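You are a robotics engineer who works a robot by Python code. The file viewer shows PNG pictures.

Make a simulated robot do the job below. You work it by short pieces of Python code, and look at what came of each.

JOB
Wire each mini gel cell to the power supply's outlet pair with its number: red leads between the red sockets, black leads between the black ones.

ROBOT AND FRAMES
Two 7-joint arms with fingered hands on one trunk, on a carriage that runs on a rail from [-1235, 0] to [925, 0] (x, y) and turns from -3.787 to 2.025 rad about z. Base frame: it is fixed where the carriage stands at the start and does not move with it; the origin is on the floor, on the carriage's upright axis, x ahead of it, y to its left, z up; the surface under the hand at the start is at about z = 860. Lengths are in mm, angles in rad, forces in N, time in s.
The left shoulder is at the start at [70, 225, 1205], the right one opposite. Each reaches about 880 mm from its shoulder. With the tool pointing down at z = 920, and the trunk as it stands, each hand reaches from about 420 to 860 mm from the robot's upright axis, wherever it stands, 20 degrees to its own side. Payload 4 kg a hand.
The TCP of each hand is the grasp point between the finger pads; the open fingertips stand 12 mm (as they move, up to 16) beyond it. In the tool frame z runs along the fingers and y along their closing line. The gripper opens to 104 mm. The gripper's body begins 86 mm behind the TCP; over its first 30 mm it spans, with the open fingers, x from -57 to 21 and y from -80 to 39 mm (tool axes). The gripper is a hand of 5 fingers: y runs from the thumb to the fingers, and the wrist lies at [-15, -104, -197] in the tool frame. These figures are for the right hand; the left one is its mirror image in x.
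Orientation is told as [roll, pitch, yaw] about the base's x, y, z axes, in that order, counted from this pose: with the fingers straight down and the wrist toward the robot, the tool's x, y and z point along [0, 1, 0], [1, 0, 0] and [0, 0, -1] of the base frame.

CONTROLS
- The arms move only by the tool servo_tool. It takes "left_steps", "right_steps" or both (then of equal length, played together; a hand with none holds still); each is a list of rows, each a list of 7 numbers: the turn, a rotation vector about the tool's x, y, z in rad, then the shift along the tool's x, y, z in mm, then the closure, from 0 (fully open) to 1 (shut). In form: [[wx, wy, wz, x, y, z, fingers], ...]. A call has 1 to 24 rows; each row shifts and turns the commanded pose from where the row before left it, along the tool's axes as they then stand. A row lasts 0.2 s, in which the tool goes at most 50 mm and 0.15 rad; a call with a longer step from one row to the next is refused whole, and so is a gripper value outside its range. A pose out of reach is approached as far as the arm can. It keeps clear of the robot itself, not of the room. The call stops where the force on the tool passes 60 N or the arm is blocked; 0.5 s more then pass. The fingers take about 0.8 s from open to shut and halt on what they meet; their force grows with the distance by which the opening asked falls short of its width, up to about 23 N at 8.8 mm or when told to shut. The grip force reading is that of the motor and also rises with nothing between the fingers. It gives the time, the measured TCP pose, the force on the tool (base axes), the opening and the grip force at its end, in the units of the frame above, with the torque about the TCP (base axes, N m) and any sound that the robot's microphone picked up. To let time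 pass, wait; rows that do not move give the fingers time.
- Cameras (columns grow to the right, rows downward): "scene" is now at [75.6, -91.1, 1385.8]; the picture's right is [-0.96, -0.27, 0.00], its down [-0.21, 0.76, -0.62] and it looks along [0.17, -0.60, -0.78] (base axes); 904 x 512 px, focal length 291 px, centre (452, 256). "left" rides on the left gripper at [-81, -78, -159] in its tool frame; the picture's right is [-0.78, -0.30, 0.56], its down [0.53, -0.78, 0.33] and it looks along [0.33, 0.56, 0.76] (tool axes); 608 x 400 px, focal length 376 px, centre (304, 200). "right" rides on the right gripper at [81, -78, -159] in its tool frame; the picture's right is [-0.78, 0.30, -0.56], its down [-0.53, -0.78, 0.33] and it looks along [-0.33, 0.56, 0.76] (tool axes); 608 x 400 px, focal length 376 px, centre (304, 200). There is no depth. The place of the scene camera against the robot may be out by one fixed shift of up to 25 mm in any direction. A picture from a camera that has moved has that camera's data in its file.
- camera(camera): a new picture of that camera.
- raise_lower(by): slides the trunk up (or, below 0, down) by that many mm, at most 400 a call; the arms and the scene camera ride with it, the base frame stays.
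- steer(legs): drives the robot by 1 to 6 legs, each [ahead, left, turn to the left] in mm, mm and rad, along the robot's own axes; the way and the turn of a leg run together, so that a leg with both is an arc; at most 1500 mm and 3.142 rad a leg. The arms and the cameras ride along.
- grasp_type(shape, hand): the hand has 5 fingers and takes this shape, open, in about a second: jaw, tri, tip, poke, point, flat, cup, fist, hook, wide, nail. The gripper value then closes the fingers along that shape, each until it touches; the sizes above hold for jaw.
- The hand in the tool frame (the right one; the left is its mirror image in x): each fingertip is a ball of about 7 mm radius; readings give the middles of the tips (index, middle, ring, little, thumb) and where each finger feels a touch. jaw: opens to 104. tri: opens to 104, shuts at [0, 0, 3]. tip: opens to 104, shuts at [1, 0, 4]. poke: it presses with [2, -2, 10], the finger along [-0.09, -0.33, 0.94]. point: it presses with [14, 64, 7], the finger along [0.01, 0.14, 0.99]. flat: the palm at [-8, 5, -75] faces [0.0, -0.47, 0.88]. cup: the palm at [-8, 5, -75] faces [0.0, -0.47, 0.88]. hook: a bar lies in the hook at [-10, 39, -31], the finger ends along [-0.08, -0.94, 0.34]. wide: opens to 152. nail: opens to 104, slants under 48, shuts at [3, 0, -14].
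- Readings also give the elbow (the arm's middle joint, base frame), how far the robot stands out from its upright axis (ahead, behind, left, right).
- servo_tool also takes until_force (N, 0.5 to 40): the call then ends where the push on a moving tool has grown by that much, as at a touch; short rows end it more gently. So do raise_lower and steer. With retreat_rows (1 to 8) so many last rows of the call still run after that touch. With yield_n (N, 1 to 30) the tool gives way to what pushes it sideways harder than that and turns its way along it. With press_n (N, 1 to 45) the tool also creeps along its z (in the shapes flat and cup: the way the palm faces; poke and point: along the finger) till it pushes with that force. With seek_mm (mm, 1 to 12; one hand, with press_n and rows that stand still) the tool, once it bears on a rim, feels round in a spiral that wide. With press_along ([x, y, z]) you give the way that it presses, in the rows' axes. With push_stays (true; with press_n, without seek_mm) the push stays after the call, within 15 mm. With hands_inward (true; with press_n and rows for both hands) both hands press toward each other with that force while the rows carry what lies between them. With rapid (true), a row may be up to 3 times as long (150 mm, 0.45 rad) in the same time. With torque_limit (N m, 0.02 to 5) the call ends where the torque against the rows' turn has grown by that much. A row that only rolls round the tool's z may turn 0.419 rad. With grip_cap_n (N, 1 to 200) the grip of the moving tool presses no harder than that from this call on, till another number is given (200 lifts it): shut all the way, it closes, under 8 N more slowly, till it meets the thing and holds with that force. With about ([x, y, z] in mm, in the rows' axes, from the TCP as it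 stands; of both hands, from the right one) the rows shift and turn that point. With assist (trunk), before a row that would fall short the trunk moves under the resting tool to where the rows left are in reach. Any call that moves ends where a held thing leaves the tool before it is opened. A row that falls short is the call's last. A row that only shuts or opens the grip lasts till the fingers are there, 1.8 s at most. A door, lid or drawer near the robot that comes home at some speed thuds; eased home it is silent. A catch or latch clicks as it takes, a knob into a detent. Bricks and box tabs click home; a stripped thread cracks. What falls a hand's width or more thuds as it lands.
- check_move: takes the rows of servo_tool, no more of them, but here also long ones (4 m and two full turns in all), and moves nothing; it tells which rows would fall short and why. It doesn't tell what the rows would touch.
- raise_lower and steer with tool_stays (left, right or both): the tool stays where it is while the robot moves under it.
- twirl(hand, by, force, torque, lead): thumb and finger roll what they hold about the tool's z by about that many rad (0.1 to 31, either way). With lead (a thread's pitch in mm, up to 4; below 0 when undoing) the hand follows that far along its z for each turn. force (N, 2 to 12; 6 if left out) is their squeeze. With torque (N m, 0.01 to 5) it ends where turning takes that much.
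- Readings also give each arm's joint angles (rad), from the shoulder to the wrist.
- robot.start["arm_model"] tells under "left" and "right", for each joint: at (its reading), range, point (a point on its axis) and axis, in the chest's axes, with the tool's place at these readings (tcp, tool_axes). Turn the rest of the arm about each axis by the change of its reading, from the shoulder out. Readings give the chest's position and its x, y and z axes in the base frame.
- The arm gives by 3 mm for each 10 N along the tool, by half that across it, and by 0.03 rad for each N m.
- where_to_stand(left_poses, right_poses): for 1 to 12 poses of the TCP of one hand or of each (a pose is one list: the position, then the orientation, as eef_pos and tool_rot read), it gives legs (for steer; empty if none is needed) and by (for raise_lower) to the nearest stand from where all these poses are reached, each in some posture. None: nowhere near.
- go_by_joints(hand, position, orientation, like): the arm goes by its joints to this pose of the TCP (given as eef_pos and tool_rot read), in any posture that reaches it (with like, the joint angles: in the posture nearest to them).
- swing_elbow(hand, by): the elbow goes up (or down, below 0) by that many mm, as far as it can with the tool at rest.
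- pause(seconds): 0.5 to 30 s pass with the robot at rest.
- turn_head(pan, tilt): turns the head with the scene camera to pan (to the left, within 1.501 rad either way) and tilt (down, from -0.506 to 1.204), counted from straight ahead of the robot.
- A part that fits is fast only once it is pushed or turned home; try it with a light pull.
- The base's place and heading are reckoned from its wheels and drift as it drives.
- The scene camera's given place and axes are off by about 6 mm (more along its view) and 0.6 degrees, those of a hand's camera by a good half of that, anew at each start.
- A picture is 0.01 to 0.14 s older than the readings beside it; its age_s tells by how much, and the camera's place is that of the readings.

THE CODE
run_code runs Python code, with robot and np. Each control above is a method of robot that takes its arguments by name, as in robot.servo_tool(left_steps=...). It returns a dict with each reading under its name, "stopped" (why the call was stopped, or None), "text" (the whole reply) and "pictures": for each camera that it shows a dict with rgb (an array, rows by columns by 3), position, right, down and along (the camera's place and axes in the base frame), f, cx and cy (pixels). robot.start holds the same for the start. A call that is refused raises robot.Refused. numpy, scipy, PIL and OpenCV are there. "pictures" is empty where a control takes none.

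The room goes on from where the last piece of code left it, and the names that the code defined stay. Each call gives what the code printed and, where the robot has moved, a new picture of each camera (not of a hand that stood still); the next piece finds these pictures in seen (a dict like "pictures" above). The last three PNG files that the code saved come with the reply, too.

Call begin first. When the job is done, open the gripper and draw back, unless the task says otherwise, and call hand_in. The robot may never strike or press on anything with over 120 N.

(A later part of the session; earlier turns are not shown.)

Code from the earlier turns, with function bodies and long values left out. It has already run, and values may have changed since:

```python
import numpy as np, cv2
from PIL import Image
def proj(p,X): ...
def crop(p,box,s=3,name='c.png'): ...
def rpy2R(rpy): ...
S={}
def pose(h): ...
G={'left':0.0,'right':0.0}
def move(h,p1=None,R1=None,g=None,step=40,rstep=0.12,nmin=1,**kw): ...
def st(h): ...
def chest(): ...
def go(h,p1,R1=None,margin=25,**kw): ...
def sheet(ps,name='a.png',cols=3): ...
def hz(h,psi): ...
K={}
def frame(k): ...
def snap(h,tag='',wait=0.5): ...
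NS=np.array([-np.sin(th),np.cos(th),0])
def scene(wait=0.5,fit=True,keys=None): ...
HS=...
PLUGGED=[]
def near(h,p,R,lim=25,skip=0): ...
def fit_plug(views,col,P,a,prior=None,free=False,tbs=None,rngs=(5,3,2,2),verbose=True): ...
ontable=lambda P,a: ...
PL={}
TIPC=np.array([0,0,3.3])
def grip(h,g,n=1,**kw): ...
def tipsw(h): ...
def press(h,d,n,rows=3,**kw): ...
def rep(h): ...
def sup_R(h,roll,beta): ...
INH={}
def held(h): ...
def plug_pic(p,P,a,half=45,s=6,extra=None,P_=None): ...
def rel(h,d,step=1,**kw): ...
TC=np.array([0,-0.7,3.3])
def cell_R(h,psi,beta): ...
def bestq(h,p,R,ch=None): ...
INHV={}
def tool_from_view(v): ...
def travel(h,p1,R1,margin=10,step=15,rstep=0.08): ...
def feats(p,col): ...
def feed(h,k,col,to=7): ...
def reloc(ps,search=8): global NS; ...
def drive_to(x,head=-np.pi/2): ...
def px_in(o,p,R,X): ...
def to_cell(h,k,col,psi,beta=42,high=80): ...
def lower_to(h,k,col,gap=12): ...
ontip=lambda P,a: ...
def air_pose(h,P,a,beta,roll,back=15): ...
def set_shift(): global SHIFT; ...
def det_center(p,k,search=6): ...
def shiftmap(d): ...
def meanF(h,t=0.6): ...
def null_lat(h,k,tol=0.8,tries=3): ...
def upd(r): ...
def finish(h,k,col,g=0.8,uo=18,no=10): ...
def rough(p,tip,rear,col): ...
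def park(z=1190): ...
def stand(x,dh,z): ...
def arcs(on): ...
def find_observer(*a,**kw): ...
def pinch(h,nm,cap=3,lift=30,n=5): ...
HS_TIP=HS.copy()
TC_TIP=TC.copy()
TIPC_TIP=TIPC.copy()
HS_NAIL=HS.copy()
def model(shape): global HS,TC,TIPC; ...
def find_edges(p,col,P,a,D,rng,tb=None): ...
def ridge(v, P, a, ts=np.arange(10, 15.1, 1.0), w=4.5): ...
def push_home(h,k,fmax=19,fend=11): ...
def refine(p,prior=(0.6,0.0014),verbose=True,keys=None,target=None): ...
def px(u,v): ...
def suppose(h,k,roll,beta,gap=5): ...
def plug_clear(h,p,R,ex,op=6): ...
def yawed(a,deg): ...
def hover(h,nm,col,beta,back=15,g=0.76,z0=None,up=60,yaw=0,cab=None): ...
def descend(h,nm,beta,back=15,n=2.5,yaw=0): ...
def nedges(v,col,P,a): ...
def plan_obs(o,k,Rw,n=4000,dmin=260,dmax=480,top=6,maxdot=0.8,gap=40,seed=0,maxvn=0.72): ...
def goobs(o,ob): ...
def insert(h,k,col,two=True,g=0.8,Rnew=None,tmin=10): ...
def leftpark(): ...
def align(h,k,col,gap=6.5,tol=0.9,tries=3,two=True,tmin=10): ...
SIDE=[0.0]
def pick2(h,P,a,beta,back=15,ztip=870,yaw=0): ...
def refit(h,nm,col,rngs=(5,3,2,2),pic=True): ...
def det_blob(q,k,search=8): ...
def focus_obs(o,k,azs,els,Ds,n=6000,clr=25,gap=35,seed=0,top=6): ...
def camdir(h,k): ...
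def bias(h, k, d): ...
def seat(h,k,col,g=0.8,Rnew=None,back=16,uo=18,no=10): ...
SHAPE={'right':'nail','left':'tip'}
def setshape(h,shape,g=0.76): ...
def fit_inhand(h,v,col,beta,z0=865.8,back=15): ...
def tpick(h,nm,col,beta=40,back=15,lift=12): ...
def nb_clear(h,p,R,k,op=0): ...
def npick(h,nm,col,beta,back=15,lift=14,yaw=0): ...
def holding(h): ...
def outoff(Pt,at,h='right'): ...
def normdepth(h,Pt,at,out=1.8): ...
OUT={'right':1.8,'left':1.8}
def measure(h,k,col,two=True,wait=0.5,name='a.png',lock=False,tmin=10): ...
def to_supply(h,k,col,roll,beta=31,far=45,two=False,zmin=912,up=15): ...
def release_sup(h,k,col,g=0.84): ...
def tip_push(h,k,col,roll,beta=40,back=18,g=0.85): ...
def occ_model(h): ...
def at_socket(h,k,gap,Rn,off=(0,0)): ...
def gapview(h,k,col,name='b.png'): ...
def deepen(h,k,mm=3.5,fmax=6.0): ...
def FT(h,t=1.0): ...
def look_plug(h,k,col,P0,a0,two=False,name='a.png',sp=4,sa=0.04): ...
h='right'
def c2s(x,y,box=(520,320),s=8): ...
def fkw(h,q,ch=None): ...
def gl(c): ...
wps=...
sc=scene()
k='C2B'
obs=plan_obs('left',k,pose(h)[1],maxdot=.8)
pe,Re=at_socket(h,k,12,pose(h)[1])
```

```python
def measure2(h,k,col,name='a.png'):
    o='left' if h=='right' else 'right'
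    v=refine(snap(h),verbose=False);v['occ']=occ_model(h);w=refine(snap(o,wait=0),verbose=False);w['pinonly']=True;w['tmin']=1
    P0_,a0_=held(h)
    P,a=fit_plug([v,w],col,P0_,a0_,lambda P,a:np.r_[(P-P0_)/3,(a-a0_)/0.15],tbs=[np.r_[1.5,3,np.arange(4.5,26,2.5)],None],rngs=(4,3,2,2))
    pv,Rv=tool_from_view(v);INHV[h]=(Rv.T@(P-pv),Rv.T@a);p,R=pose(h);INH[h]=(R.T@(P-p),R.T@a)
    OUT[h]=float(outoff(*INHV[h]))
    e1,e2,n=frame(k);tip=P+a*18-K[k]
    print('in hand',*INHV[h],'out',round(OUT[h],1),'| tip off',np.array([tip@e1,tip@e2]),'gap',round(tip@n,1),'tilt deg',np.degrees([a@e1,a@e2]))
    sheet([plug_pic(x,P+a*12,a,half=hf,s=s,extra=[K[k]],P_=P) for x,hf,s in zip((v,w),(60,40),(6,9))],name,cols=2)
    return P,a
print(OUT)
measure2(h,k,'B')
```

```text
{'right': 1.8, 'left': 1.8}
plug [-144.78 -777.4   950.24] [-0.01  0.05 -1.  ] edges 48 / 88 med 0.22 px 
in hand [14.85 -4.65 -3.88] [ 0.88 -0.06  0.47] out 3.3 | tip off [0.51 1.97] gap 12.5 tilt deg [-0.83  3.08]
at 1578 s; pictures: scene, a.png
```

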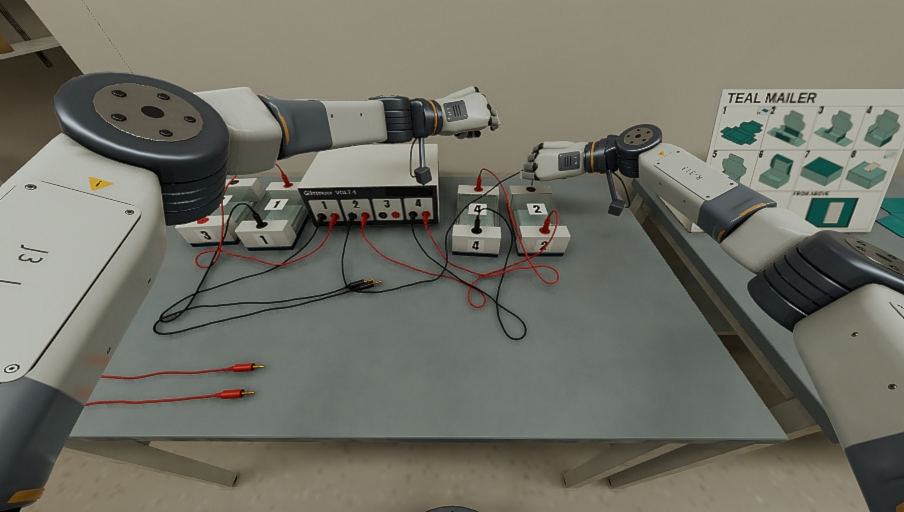

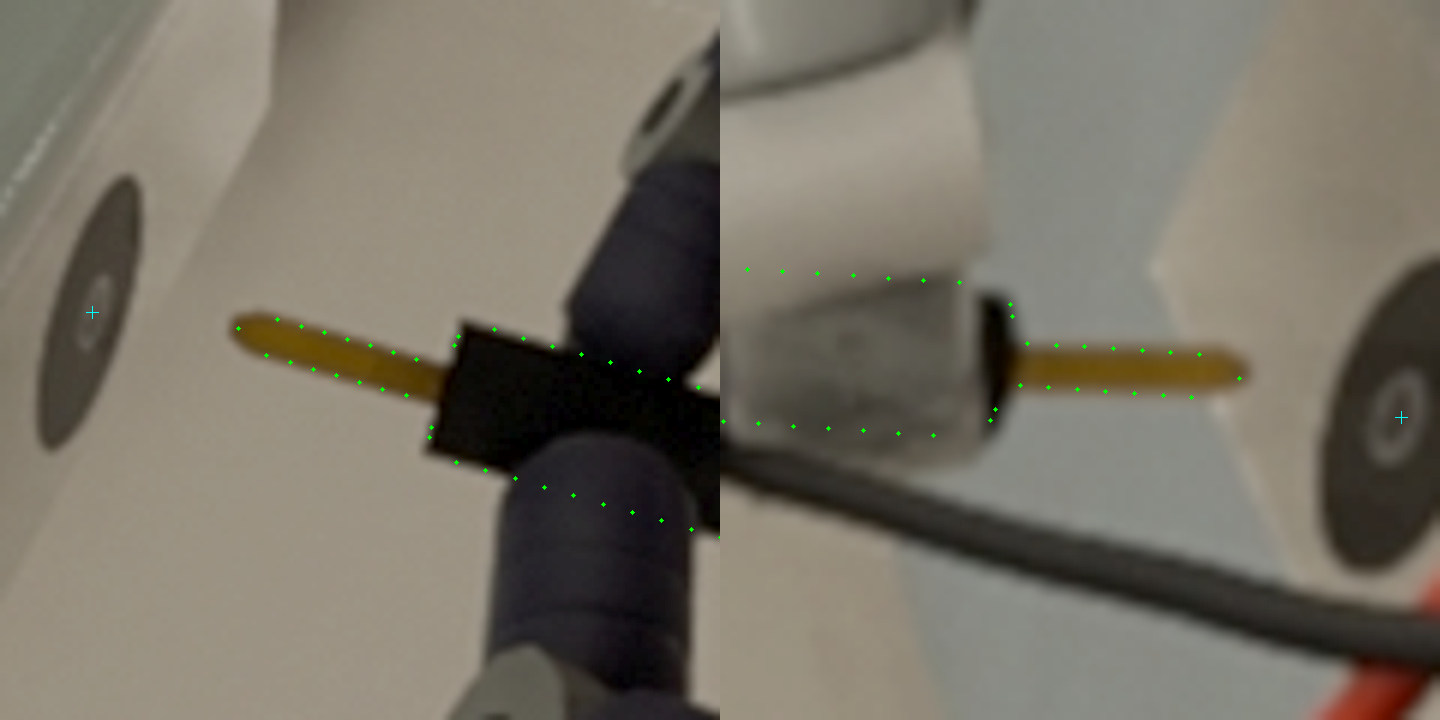

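```python
pe,Re=at_socket(h,k,9,pose(h)[1]);r=go(h,pe,Re,margin=0,step=3,rstep=0.03)
measure2(h,k,'B')
ok=insert(h,k,'B',two=True);print(ok);OUT[h]=1.8
```

```text
plug [-145.96 -778.31  946.85] [ 0.02 -0.03 -1.  ] edges 46 / 88 med 0.37 px 
in hand [14.3  -4.18 -3.07] [ 0.86 -0.04  0.5 ] out 3.7 | tip off [ 0.01 -0.52] gap 9.1 tilt deg [ 1.31 -1.92]
plug [-145.22 -779.04  943.36] [ 0.02 -0.03 -1.  ] edges 27 / 45 med 0.2 px 
  observer: shift px -2.11 sd 0.23 contrast 89 gain 1.49 -> depth -1.41
in hand [14.41 -4.2  -3.  ] [ 0.86 -0.05  0.5 ] | tip off [-0.19 -0.31] gap 5.8 tilt deg [ 1.15 -1.98]
STOP stopped in row 11 (right hand): the force on the tool changed by as much as was asked; the commanded pose now lies on the row's line, as far along as the tool got
  by pose: tip off [ 0.91 -0.91] depth 6.2 Fn 1.7
(no landmarks in right view, last correction kept)
shoulder gap 12.7 tilt deg [ 0.69 -2.4 ] score 27
STOP stopped in row 6 (right hand): the force on the tool changed by as much as was asked; the commanded pose now lies on the row's line, as far along as the tool got
right p [-137.8, -787.1, 943.8] F [-1.3, 0.1, -0.3] w 2.3 gf 9.0 tips [4.4, 7.6, -12.4] [1.8, -13.4, -15.0] touch [[1.9, 1.0, -10.5], None, None, None, [4.1, -9.1, -9.6]]
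  by pose: tip off [0.25 0.74] depth 4.4 Fn -0.3
right p [-137.8, -787.1, 943.8] F [-1.3, 0.1, -0.3] w 2.3 gf 9.0 tips [4.4, 7.6, -12.4] [1.8, -13.4, -15.0] touch [[1.9, 1.0, -10.5], None, None, None, [4.1, -9.1, -9.6]]
STOP stopped in row 3 (right hand): the force on the tool changed by as much as was asked; the commanded pose now lies on the row's line, as far along as the tool got
right p [-137.0, -787.5, 942.6] F [0.2, 0.2, -0.8] w 21.3 gf 0.0 tips [2.2, 17.3, -13.6] [2.0, -17.6, -14.7] touch None
(no landmarks in right view, last correction kept)
shoulder gap 12.7 tilt deg [-1.33 -1.57] score 35
centre err [-0.13  1.63 -0.73]
right p [-138.9, -790.4, 944.8] F [1.5, -0.2, 0.2] w 6.7 gf 7.4 tips [4.1, 9.8, -13.7] [1.7, -12.6, -15.3] touch [[2.6, 4.5, -13.3], None, None, None, [2.6, -8.8, -14.8]]
right p [-138.8, -790.3, 944.9] F [-0.3, 0.2, 0.7] w 4.5 gf 22.6 tips [3.6, 7.7, -13.7] [2.0, -12.7, -14.7] touch [[4.6, 4.0, -11.3], None, None, None, [3.1, -6.3, -11.6]]
   gap 12.5 F 3.8 lat [ 0.12 -0.27] gf 22.8 snap False
   gap 10.3 F 4.0 lat [0.   0.45] gf 23.4 snap False
   gap 9.1 F 3.8 lat [0.64 0.99] gf 22.7 snap False
   gap 7.3 F 6.0 lat [-0.21 -0.49] gf 23.3 snap False
   gap 6.8 F 8.0 lat [-1.61  0.6 ] gf 23.2 snap False
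   gap 4.4 F 9.4 lat [-0.13  0.64] gf 23.0 snap False
   gap 3.9 F 10.5 lat [-0.55  0.84] gf 22.7 snap False
   gap 4.0 F 12.2 lat [-0.98  0.55] gf 23.1 snap False
   gap 3.9 F 12.4 lat [-0.69  0.45] gf 23.5 snap False
SOUND heard: snap
    ['heard: snap']
   gap -2.4 F 8.9 lat [-0.37 -0.56] gf 22.9 snap True
   gap -2.5 F 11.4 lat [-1.79  0.86] gf 22.6 snap True
snapped True (np.float64(0.84), 4, np.float64(0.838)) {'c2': (6, 7)}
unload [(11.0, 10.0), (7.3, 10.2), (5.0, 10.5), (3.8, 11.2), (2.5, 11.3), (2.1, 11.4)]
(no landmarks in right view, last correction kept)
True
at 1622 s; pictures: scene, right, a.png, b.png, f.png
```

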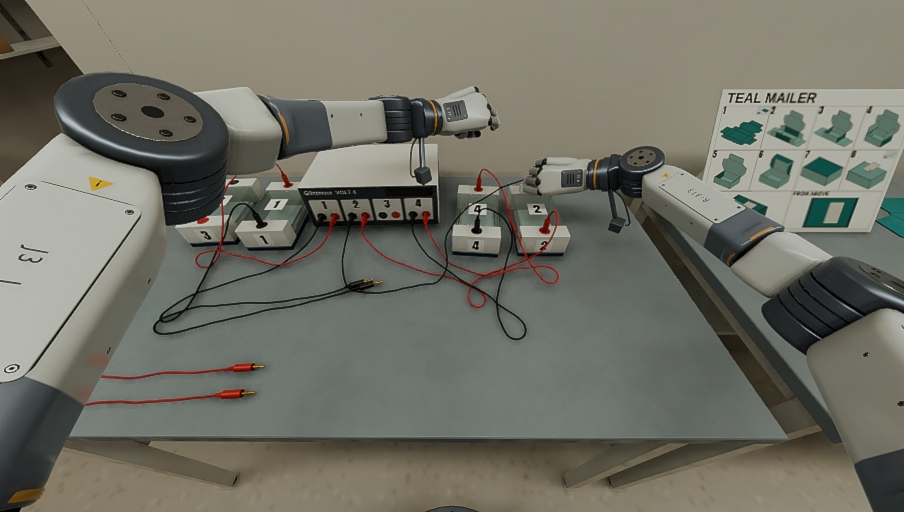

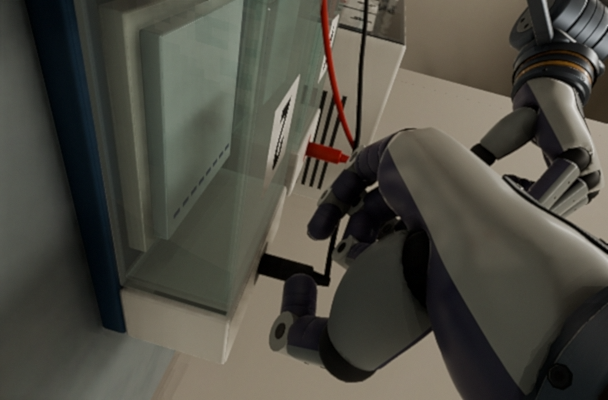

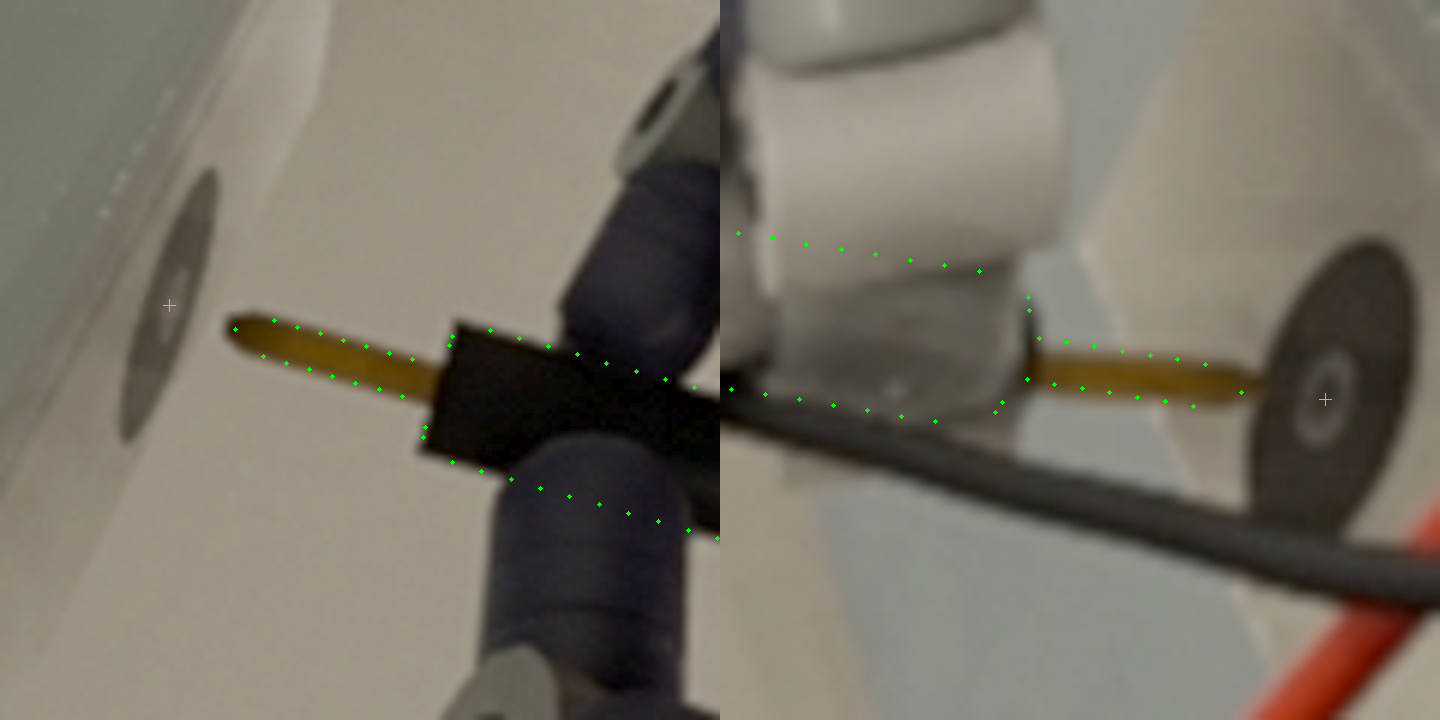

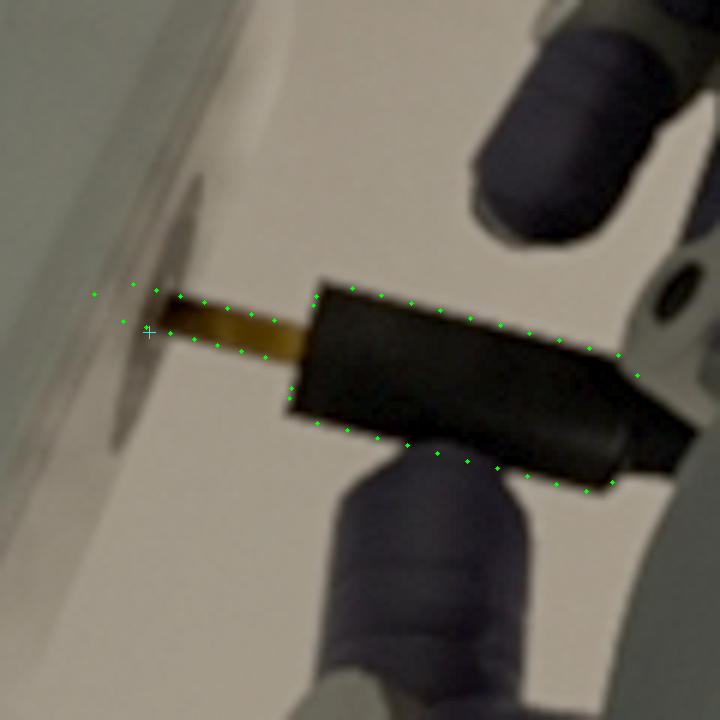

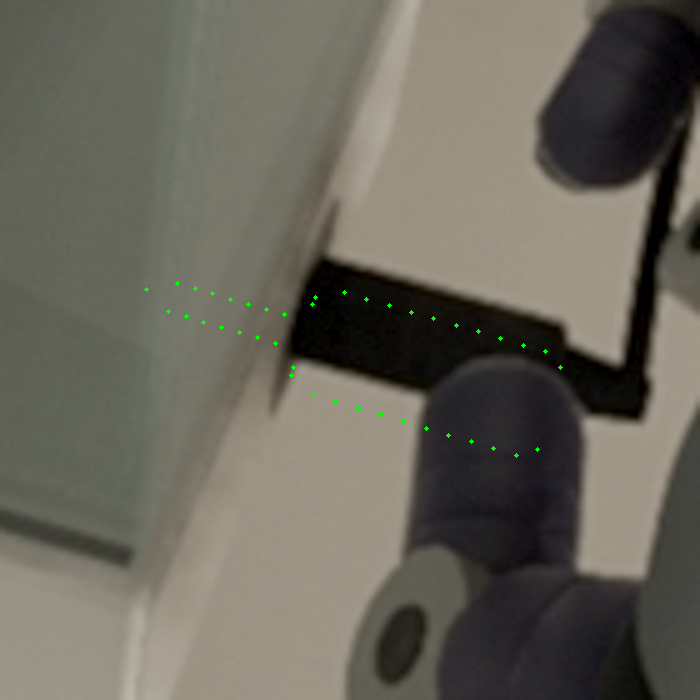

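```python
rel(h,hz(h,108)*22+[0,0,14],step=6);rep(h)
v=snap(h);Image.fromarray(v['rgb']).save('b.png')
rel(h,hz(h,108)*8+[0,0,30],step=8);rep(h)
rel(h,[0,0,90],step=20);rep(h)
rel('left',[60,60,70],step=25)
leftpark()
sc=scene();crop(sc,(270,130,600,380),s=4,name='c.png')
```

```text
right p [-151.5, -750.6, 955.1] F [-0.3, -0.5, -0.1] w 21.9 gf 0.0 tips [3.2, 17.7, -13.6] [3.3, -18.1, -14.6] touch None
right p [-152.9, -742.1, 984.6] F [-0.2, 0.2, 0.8] w 21.9 gf 0.1 tips [3.2, 17.7, -13.6] [3.3, -18.1, -14.6] touch None
right p [-155.0, -743.5, 1074.1] F [0.2, 0.2, 0.7] w 21.9 gf 0.1 tips [3.2, 17.7, -13.6] [3.3, -18.1, -14.6] touch None
path score 0.2 via [(array([ 203.89, -663.42, 1161.64]), array([ 0.58, -0.37, -1.48]))]
left [373.1, -468.8, 1128.5] [-0.004, 0.294, -1.569] F [-0.5, 0.2, -0.7] w 22.8 gf 0.0 q [1.897, 1.143, -1.309, 1.838, -1.513, 1.805, -2.438] elb [571.3, -217.0, 1189.9]
scene fit 16 0.08 [ 0.11  0.49 -1.64]
at 1634 s; pictures: scene, right, left, b.png, c.png
```

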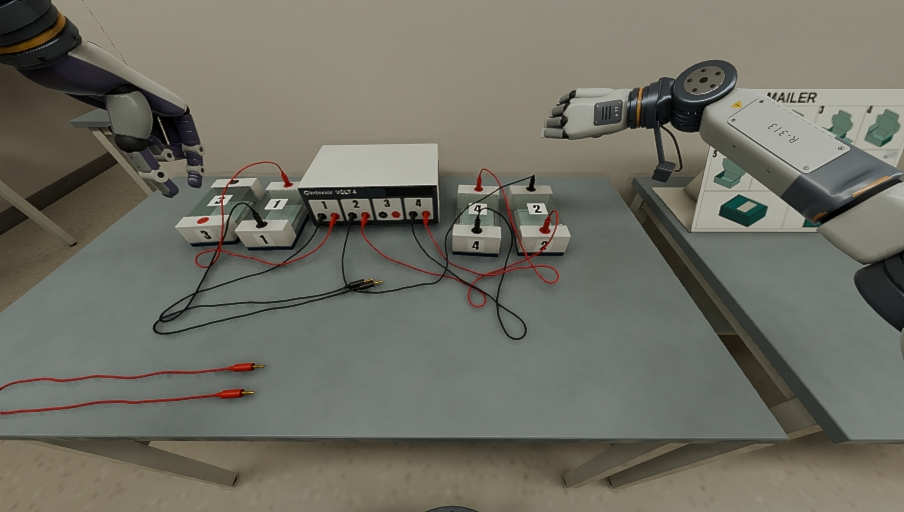

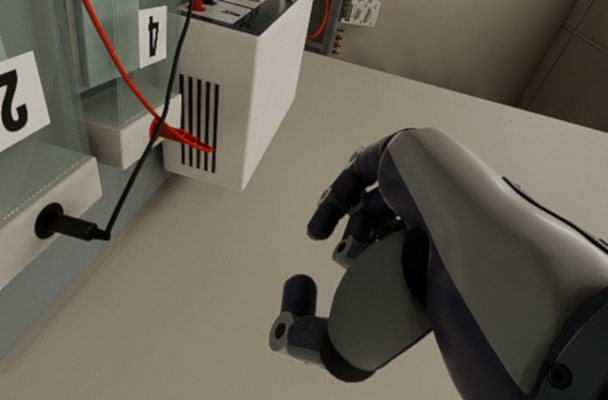

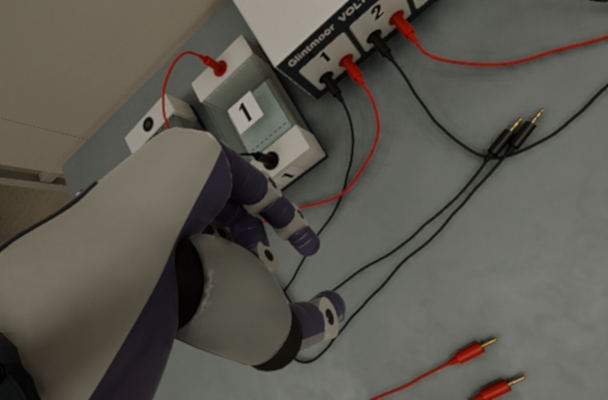

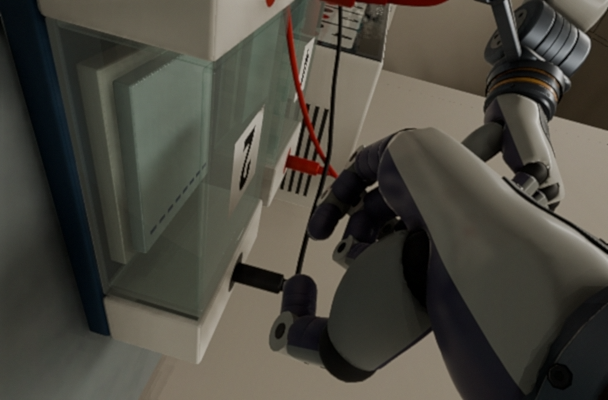

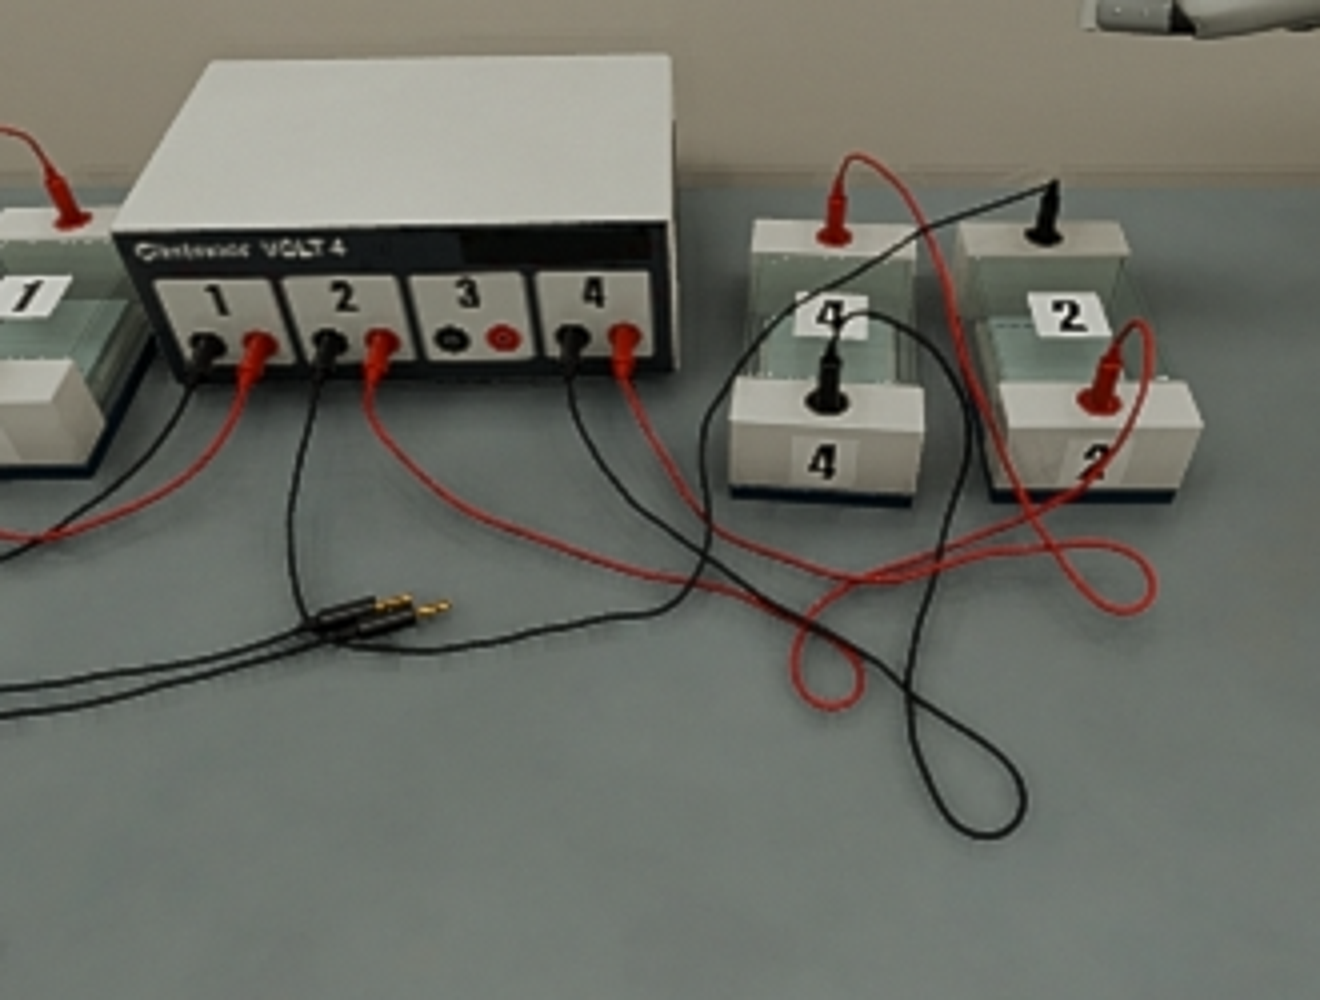

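```python
print(TC_TIP,TIPC_TIP)
WORK=['right']
def model(shape,hand=None):
    global HS,TC,TIPC
    if hand:WORK[0]=hand
    m=np.array([1 if WORK[0]=='right' else -1,1,1.])
    if shape=='nail':HS=HS_NAIL.copy();TC=np.array([2.5,-0.4,-14.2])*m;TIPC=np.array([2.3,-0.2,-14.2])*m
    else:HS=HS_TIP.copy();TC=TC_TIP*m;TIPC=TIPC_TIP*m
def setshape(h,shape,g=0.76):
    upd(robot.grasp_type(shape=shape,hand=h));G[h]=0.0;SHAPE[h]=shape;model(shape,h);grip(h,g)
def outoff(Pt,at,h='right'):
    v=np.array([0,0,1.]);v=v-at*(v@at);v[1]=0;v/=np.linalg.norm(v);return (Pt-TC)@v
def fit_inhand(h,v,col,beta,z0=865.8,back=15):
    pv,Rv=tool_from_view(v);s=1 if h=='right' else -1;b=np.radians(beta);best=None
    ov=np.array([-s*np.sin(b),0,np.cos(b)])*(2.2 if SHAPE[h]=='nail' else 4)
    for y,ay in ((-3.2,-0.08),(-1.5,0),(-4.5,-0.14),(0,0.06),(-2.5,-0.04),(0,0),(-3,0.05),(1.5,0)):
        a0=np.array([s*np.cos(b),ay,np.sin(b)]);a0/=np.linalg.norm(a0);Pt=TC+a0*(back-0.5)+ov;Pt[1]=y
        P,a=fit_plug([v],col,pv+Rv@Pt,Rv@a0,lambda P,a:np.array([(P[2]-z0)/0.2,a[2]/0.015]),rngs=(5,3,2,2),verbose=False)
        n=nedges(v,col,P,a)
        if best is None or n>best[0]:best=(n,P,a)
        if n>=30:break
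    print('edges',best[0]);return best[1:]
def suppose2(h,k,roll,beta,gap,back):
    R=sup_R(h,roll,beta);return K[k]+NS*(back+gap)-R@TC,R
for hh in ('left','right'):
  for first,second in (('S3R','S3B'),('S3B','S3R')):
    for kk in (first,second):
        if kk==second:PLUGGED.append(first)
        for roll in (-14,-7,0,7,14):
            model('nail',hh);a1=nb_clear(hh,*suppose2(hh,kk,roll,30,10,22.5),kk,3)
            model('tip',hh);a2=nb_clear(hh,*suppose2(hh,kk,roll,40,0,19),kk,0)
            print(hh,kk,'1st' if kk==first else '2nd',roll,a1,a2)
        if kk==second:PLUGGED.remove(first)
model('nail','right')
```

```text
[ 0.  -0.7  3.3] [0.  0.  3.3]
left S3R 1st -14 {'S4B': (-3.2, 7)} {'S4B': (1.8, 7)}
left S3R 1st -7 {'S4B': (-5.9, 7)} {'S4B': (4.1, 7)}
left S3R 1st 0 {'S4B': (-5.6, 7)} {'S4B': (6.9, 7)}
left S3R 1st 7 {'S4B': (-2.5, 7)} {'S4B': (9.6, 24)}
left S3R 1st 14 {'S4B': (1.4, 7)} {'S4B': (12.2, 23)}
left S3B 2nd -14 {'S2R': (8.9, 2), 'S3R': (-6.0, 24)} {'S2R': (12.3, 25), 'S3R': (-5.6, 24)}
left S3B 2nd -7 {'S2R': (6.8, 2), 'S3R': (-8.7, 24)} {'S2R': (10.2, 25), 'S3R': (-3.5, 24)}
left S3B 2nd 0 {'S2R': (4.8, 26), 'S3R': (-8.7, 24)} {'S2R': (7.0, 2), 'S3R': (-1.0, 24)}
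left S3B 2nd 7 {'S2R': (2.3, 26), 'S3R': (-5.6, 24)} {'S2R': (3.9, 2), 'S3R': (1.2, 23)}
left S3B 2nd 14 {'S2R': (-1.7, 3), 'S3R': (-2.0, 24)} {'S2R': (1.1, 26), 'S3R': (3.4, 23)}
left S3B 1st -14 {'S2R': (8.9, 2)} {'S2R': (12.3, 25)}
left S3B 1st -7 {'S2R': (6.8, 2)} {'S2R': (10.2, 25)}
left S3B 1st 0 {'S2R': (4.8, 26)} {'S2R': (7.0, 2)}
left S3B 1st 7 {'S2R': (2.3, 26)} {'S2R': (3.9, 2)}
left S3B 1st 14 {'S2R': (-1.7, 3)} {'S2R': (1.1, 26)}
left S3R 2nd -14 {'S4B': (-3.2, 7), 'S3B': (2.0, 2)} {'S4B': (1.8, 7), 'S3B': (3.6, 0)}
left S3R 2nd -7 {'S4B': (-5.9, 7), 'S3B': (-0.1, 2)} {'S4B': (4.1, 7), 'S3B': (1.5, 25)}
left S3R 2nd 0 {'S4B': (-5.6, 7), 'S3B': (-2.5, 2)} {'S4B': (6.9, 7), 'S3B': (-0.7, 25)}
left S3R 2nd 7 {'S4B': (-2.5, 7), 'S3B': (-4.5, 2)} {'S4B': (9.6, 24), 'S3B': (-2.5, 25)}
left S3R 2nd 14 {'S4B': (1.4, 7), 'S3B': (-7.3, 26)} {'S4B': (12.2, 23), 'S3B': (-5.7, 2)}
right S3R 1st -14 {'S4B': (8.9, 2)} {'S4B': (12.3, 25)}
right S3R 1st -7 {'S4B': (6.8, 2)} {'S4B': (10.2, 25)}
right S3R 1st 0 {'S4B': (4.8, 26)} {'S4B': (7.0, 2)}
right S3R 1st 7 {'S4B': (2.3, 26)} {'S4B': (3.9, 2)}
right S3R 1st 14 {'S4B': (-1.7, 3)} {'S4B': (1.1, 26)}
right S3B 2nd -14 {'S2R': (-3.2, 7), 'S3R': (2.0, 2)} {'S2R': (1.8, 7), 'S3R': (3.6, 0)}
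right S3B 2nd -7 {'S2R': (-5.9, 7), 'S3R': (-0.1, 2)} {'S2R': (4.1, 7), 'S3R': (1.5, 25)}
right S3B 2nd 0 {'S2R': (-5.6, 7), 'S3R': (-2.5, 2)} {'S2R': (6.9, 7), 'S3R': (-0.7, 25)}
right S3B 2nd 7 {'S2R': (-2.5, 7), 'S3R': (-4.5, 2)} {'S2R': (9.6, 24), 'S3R': (-2.5, 25)}
right S3B 2nd 14 {'S2R': (1.4, 7), 'S3R': (-7.3, 26)} {'S2R': (12.2, 23), 'S3R': (-5.7, 2)}
right S3B 1st -14 {'S2R': (-3.2, 7)} {'S2R': (1.8, 7)}
right S3B 1st -7 {'S2R': (-5.9, 7)} {'S2R': (4.1, 7)}
right S3B 1st 0 {'S2R': (-5.6, 7)} {'S2R': (6.9, 7)}
right S3B 1st 7 {'S2R': (-2.5, 7)} {'S2R': (9.6, 24)}
right S3B 1st 14 {'S2R': (1.4, 7)} {'S2R': (12.2, 23)}
right S3R 2nd -14 {'S4B': (8.9, 2), 'S3B': (-6.0, 24)} {'S4B': (12.3, 25), 'S3B': (-5.6, 24)}
right S3R 2nd -7 {'S4B': (6.8, 2), 'S3B': (-8.7, 24)} {'S4B': (10.2, 25), 'S3B': (-3.5, 24)}
right S3R 2nd 0 {'S4B': (4.8, 26), 'S3B': (-8.7, 24)} {'S4B': (7.0, 2), 'S3B': (-1.0, 24)}
right S3R 2nd 7 {'S4B': (2.3, 26), 'S3B': (-5.6, 24)} {'S4B': (3.9, 2), 'S3B': (1.2, 23)}
right S3R 2nd 14 {'S4B': (-1.7, 3), 'S3B': (-2.0, 24)} {'S4B': (1.1, 26), 'S3B': (3.4, 23)}
at 1634 s; pictures: none, as the robot has not moved
```

```python
def rightpark():
    c,C=chest();hd=S['robot x, y, heading'][2];t=c+C@np.array([470,-330,0]);t[2]=1130
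    arcs(True)
    try:r=travel('right',t,rpy2R([0,0.3,hd]),margin=30,step=35,rstep=0.13)
    finally:arcs(False)
    st('right');return r
r=rightpark()
h='left';setshape(h,'nail',0.76)
box=(270,130);f=lambda x,y:(box[0]+x/4,box[1]+y/4)
PL['b_far']=rough(sc,f(411,600),f(316,617),'B');PL['b_near']=rough(sc,f(452,604),f(357,626),'B')
pa,Ra=pick2(h,*PL['b_near'],30,15,870)
print(bestq(h,pa,Ra)[:2])
arcs(True)
try:r=travel(h,pa+[10,25,70],Ra,margin=15,step=30,rstep=0.12)
finally:arcs(False)
st(h);v=refine(snap(h));c=proj(v,PL['b_near'][0]-PL['b_near'][1]*25);crop(v,(int(c[0]-80),int(c[1]-70),int(c[0]+80),int(c[1]+70)),s=7)
```

```text
path score 0.05 via [(array([-231.53, -584.9 , 1140.37]), array([-1.23, -0.79, -0.23]))]
right [-282.6, -472.9, 1131.9] [-0.004, 0.302, -1.572] F [0.6, 0.7, 0.6] w 21.9 gf 0.2 q [1.698, 1.098, -1.042, 1.815, 1.552, -1.922, 0.686] elb [-471.6, -237.2, 1160.3]
plug [ 222.56 -529.14  865.81] [-0.94 -0.35  0.  ] edges 41 / 43 med 0.15 px 
plug [ 203.14 -525.06  865.82] [-0.95 -0.32  0.  ] edges 42 / 43 med 0.57 px 
(np.float64(0.24850638197636243), array([ 1.27,  1.09, -1.61,  2.2 , -2.61,  0.96, -1.2 ]))
path score 0.24 via []
left [224.6, -497.4, 926.8] [-0.524, 0.007, -1.241] F [0.5, 0.3, -0.5] w 25.0 gf 0.0 q [1.395, 1.187, -1.525, 2.328, -2.388, 1.065, -1.293] elb [580.3, -212.4, 1103.4]
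view 319 ['S3B', 'S3R'] d [ 0.23 -0.42 -0.24  0.9   0.43  0.14] 0.03
at 1645 s; pictures: scene, right, left, c.png
```

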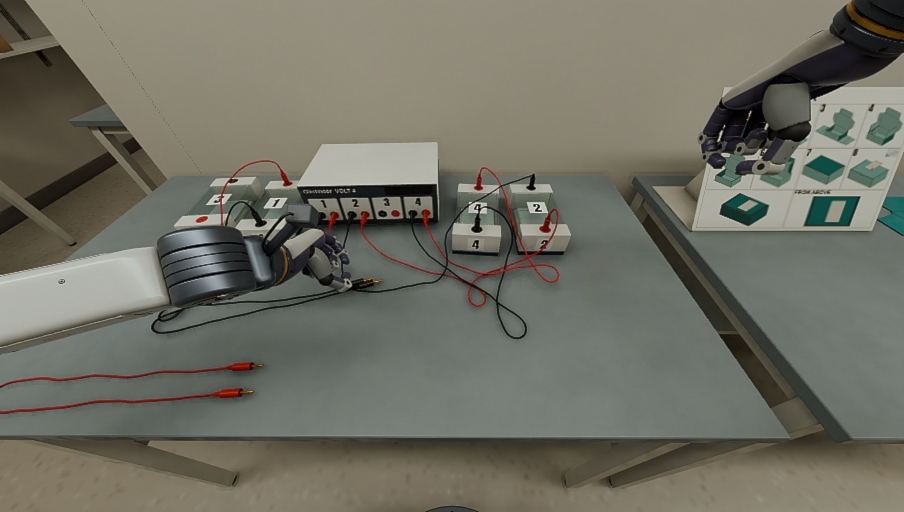

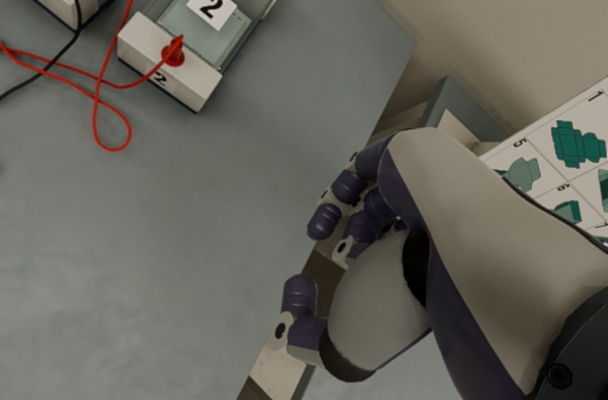

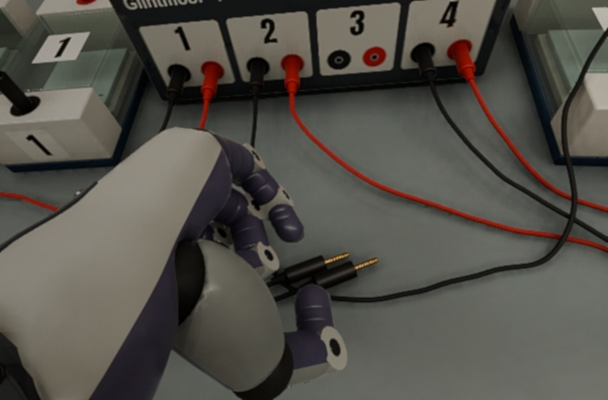

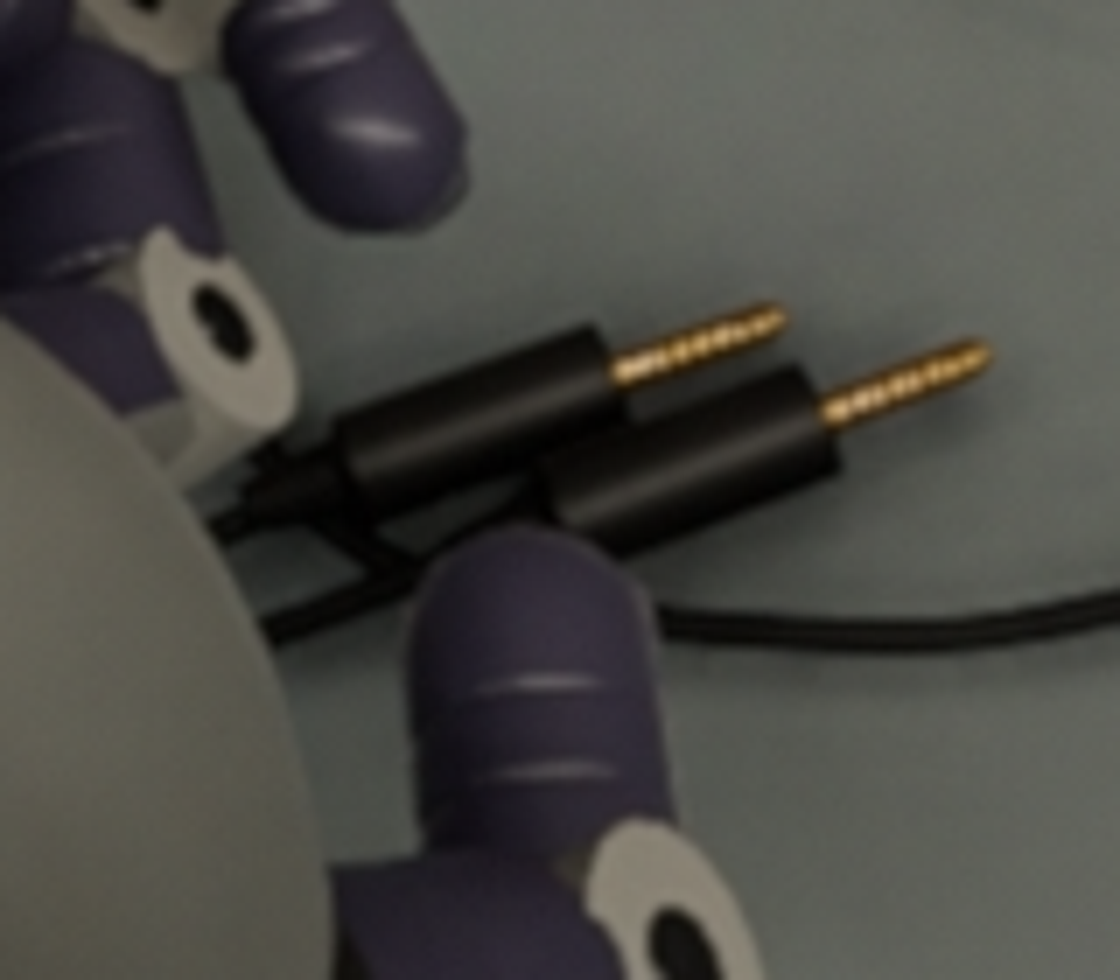

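```python
PL['b_far']=fit_plug([v],'B',*PL['b_far'],ontable,rngs=(4,3,2,2));PL['b_near']=fit_plug([v],'B',*PL['b_near'],ontable,rngs=(4,3,2,2))
p,R=pose(h);r=go(h,p+[65,15,-28],margin=10,step=15)
v=refine(snap(h));c=proj(v,PL['b_near'][0]-PL['b_near'][1]*30)
def bright(v,box,s=7,name='c.png',gm=0.55):
    im=np.array(Image.fromarray(v['rgb']).crop(box).resize((int((box[2]-box[0])*s),int((box[3]-box[1])*s)),Image.BICUBIC))
    Image.fromarray((255*np.clip(im/170.,0,1)**gm).astype(np.uint8)).save(name)
bright(v,(int(c[0]-80),int(c[1]-70),int(c[0]+80),int(c[1]+70)))
```

```text
plug [ 222.58 -529.19  865.8 ] [-0.94 -0.35 -0.  ] edges 38 / 43 med 0.09 px 
plug [ 202.91 -524.64  865.81] [-0.92 -0.38 -0.  ] edges 36 / 43 med 0.15 px 
view 320 ['S3B', 'S3R'] d [-0.43 -0.19 -0.09  0.4  -0.57 -0.42] 0.05
at 1648 s; pictures: scene, left, c.png
```

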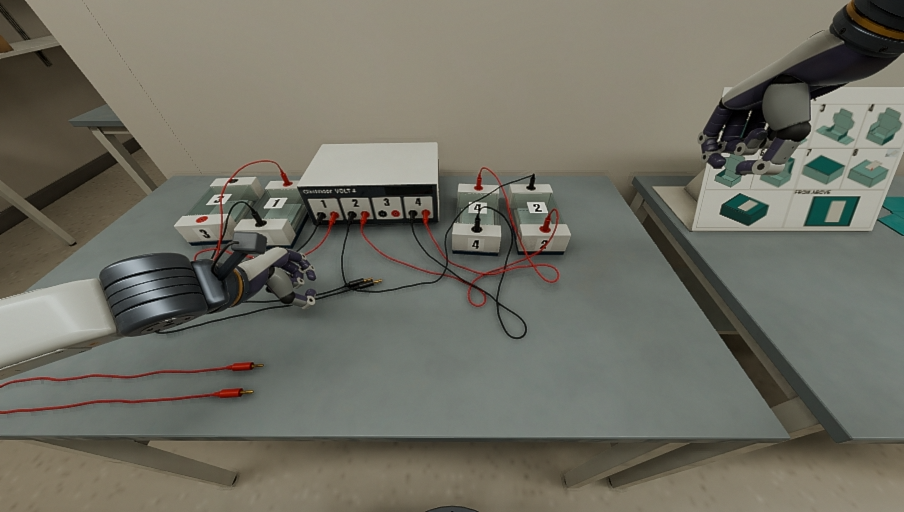

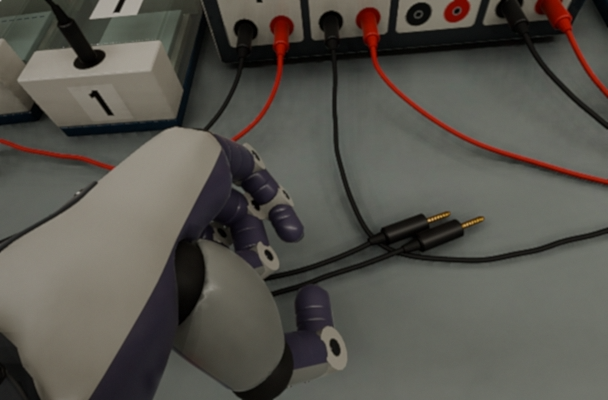

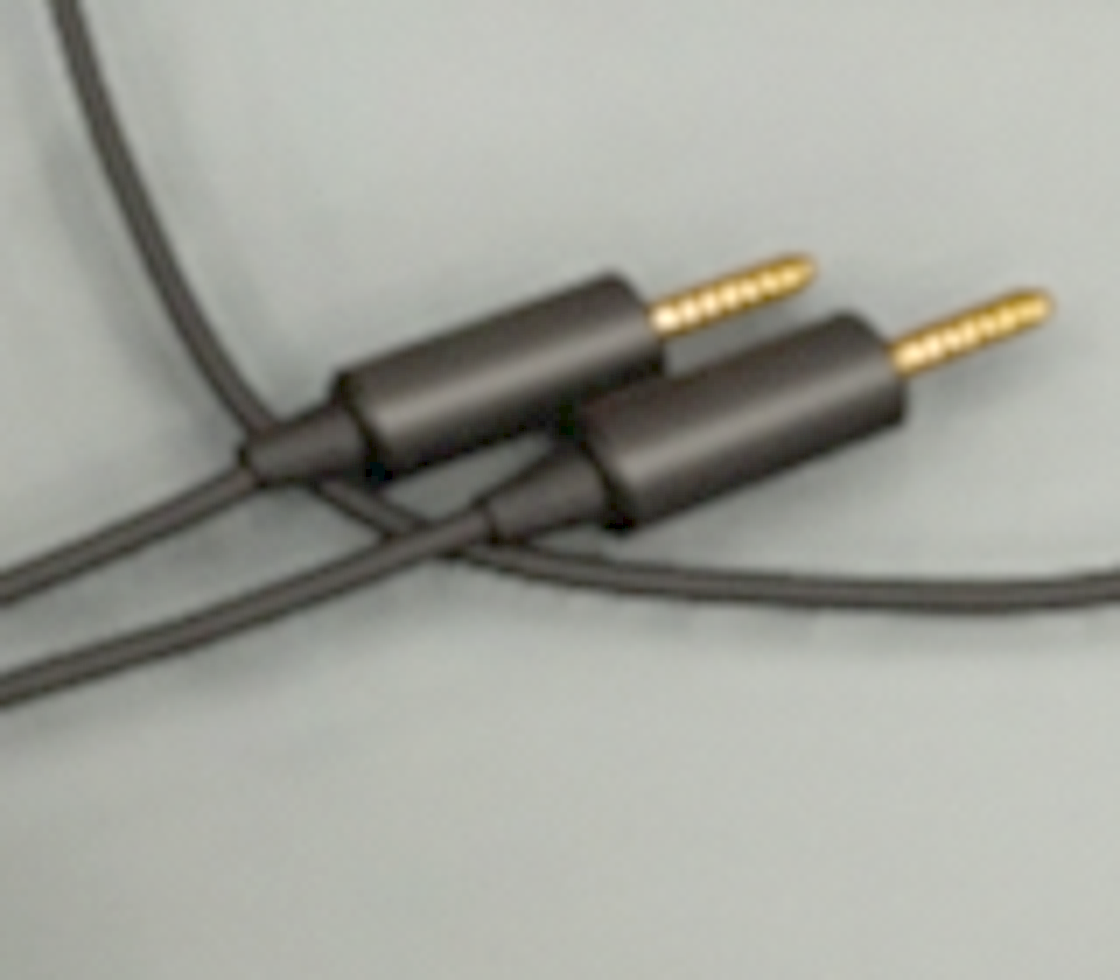

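```python
SIDE[0]=0
v=hover(h,'b_near','B',30,back=-10,g=0.83,up=35);st(h);rep(h)
```

```text
clear {'table': (4, 7)} {'b_far': (np.float64(-0.5), 16)}
path score 0.26 via []
view 321 ['S3B', 'S3R'] d [-0.17  0.45 -0.06 -0.6  -0.21 -0.19] 0.08
plug [ 203.   -524.89  865.81] [-0.92 -0.38  0.  ] edges 1 / 43 med 0.0 px 
margin (np.float64(0.28), 5, np.float64(1.122))
left [188.6, -531.4, 876.7] [-0.519, 0.002, -1.179] F [-0.5, -0.1, 0.4] w 17.0 gf 0.1 q [1.309, 0.986, -1.581, 2.201, -2.581, 1.122, -1.129] elb [544.5, -267.0, 1080.7]
left p [188.6, -531.4, 876.7] F [-0.5, -0.1, 0.4] w 17.0 gf 0.1 tips [-2.5, 16.8, -13.8] [-3.0, -16.1, -15.5] touch None
at 1653 s; pictures: scene, left, h.png
```

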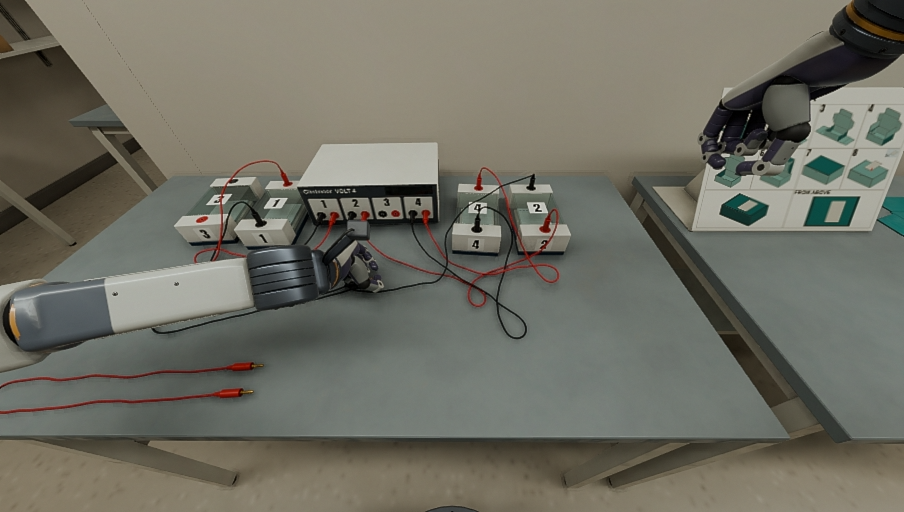

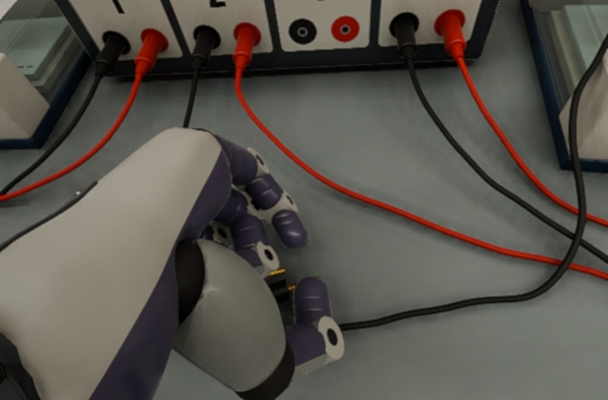

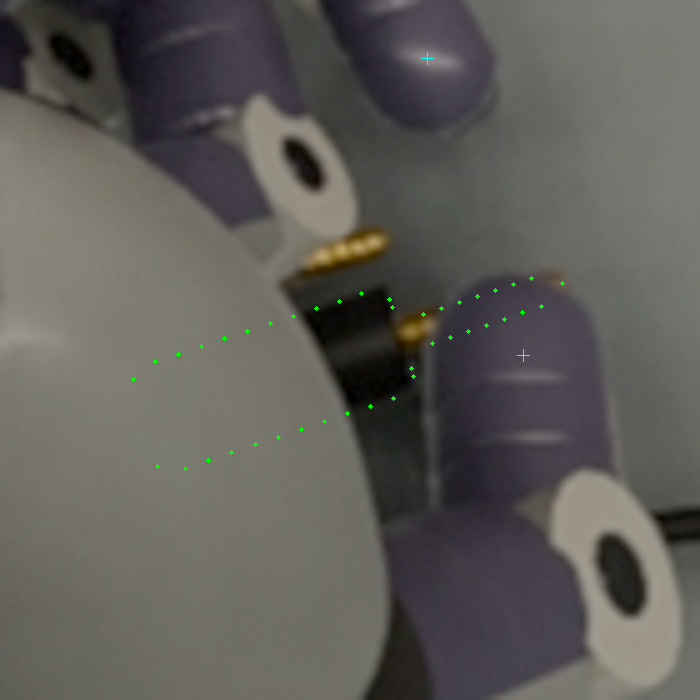

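```python
P,a=PL['b_near']
descend(h,'b_near',22,back=-10.5,n=2);print([t.round(1) for t in tipsw(h)])
G[h]=1.0;press(h,[0,0,-1],1.5,rows=5,grip_cap_n=4);rep(h)
v=snap(h);bright(v,(230,190,390,330),s=6,name='b.png')
rel(h,[0,0,2],step=1);rel(h,a*20,step=4);rep(h)
v=snap(h);bright(v,(230,190,390,330),s=6,name='c.png')
```

```text
left p [190.8, -529.8, 855.7] F [-0.6, 0.3, 2.3] w 17.0 gf 0.2 tips [-2.5, 16.8, -13.8] [-3.0, -16.1, -15.5] touch [None, None, [30.8, 12.7, -30.3], None, None]
want [ 190.42 -530.29  855.99]
[array([ 199.7, -544.2,  869.5]), array([ 187.4, -513.7,  871.1])]
left p [190.6, -530.6, 855.1] F [-0.1, -1.0, 1.9] w 0.4 gf 4.3 tips [-5.3, 3.8, -14.1] [-3.3, -10.1, -15.8] touch [[-4.0, -1.4, -8.9], None, None, None, [-2.0, -3.7, -10.8]]
left p [173.8, -538.2, 856.1] F [-0.1, 0.1, 0.2] w 0.1 gf 3.9 tips [-5.3, 3.8, -14.1] [-3.3, -10.1, -15.8] touch [[-3.1, -1.0, -9.5], None, None, None, [-2.8, -4.2, -9.3]]
at 1663 s; pictures: scene, left, b.png, c.png
```

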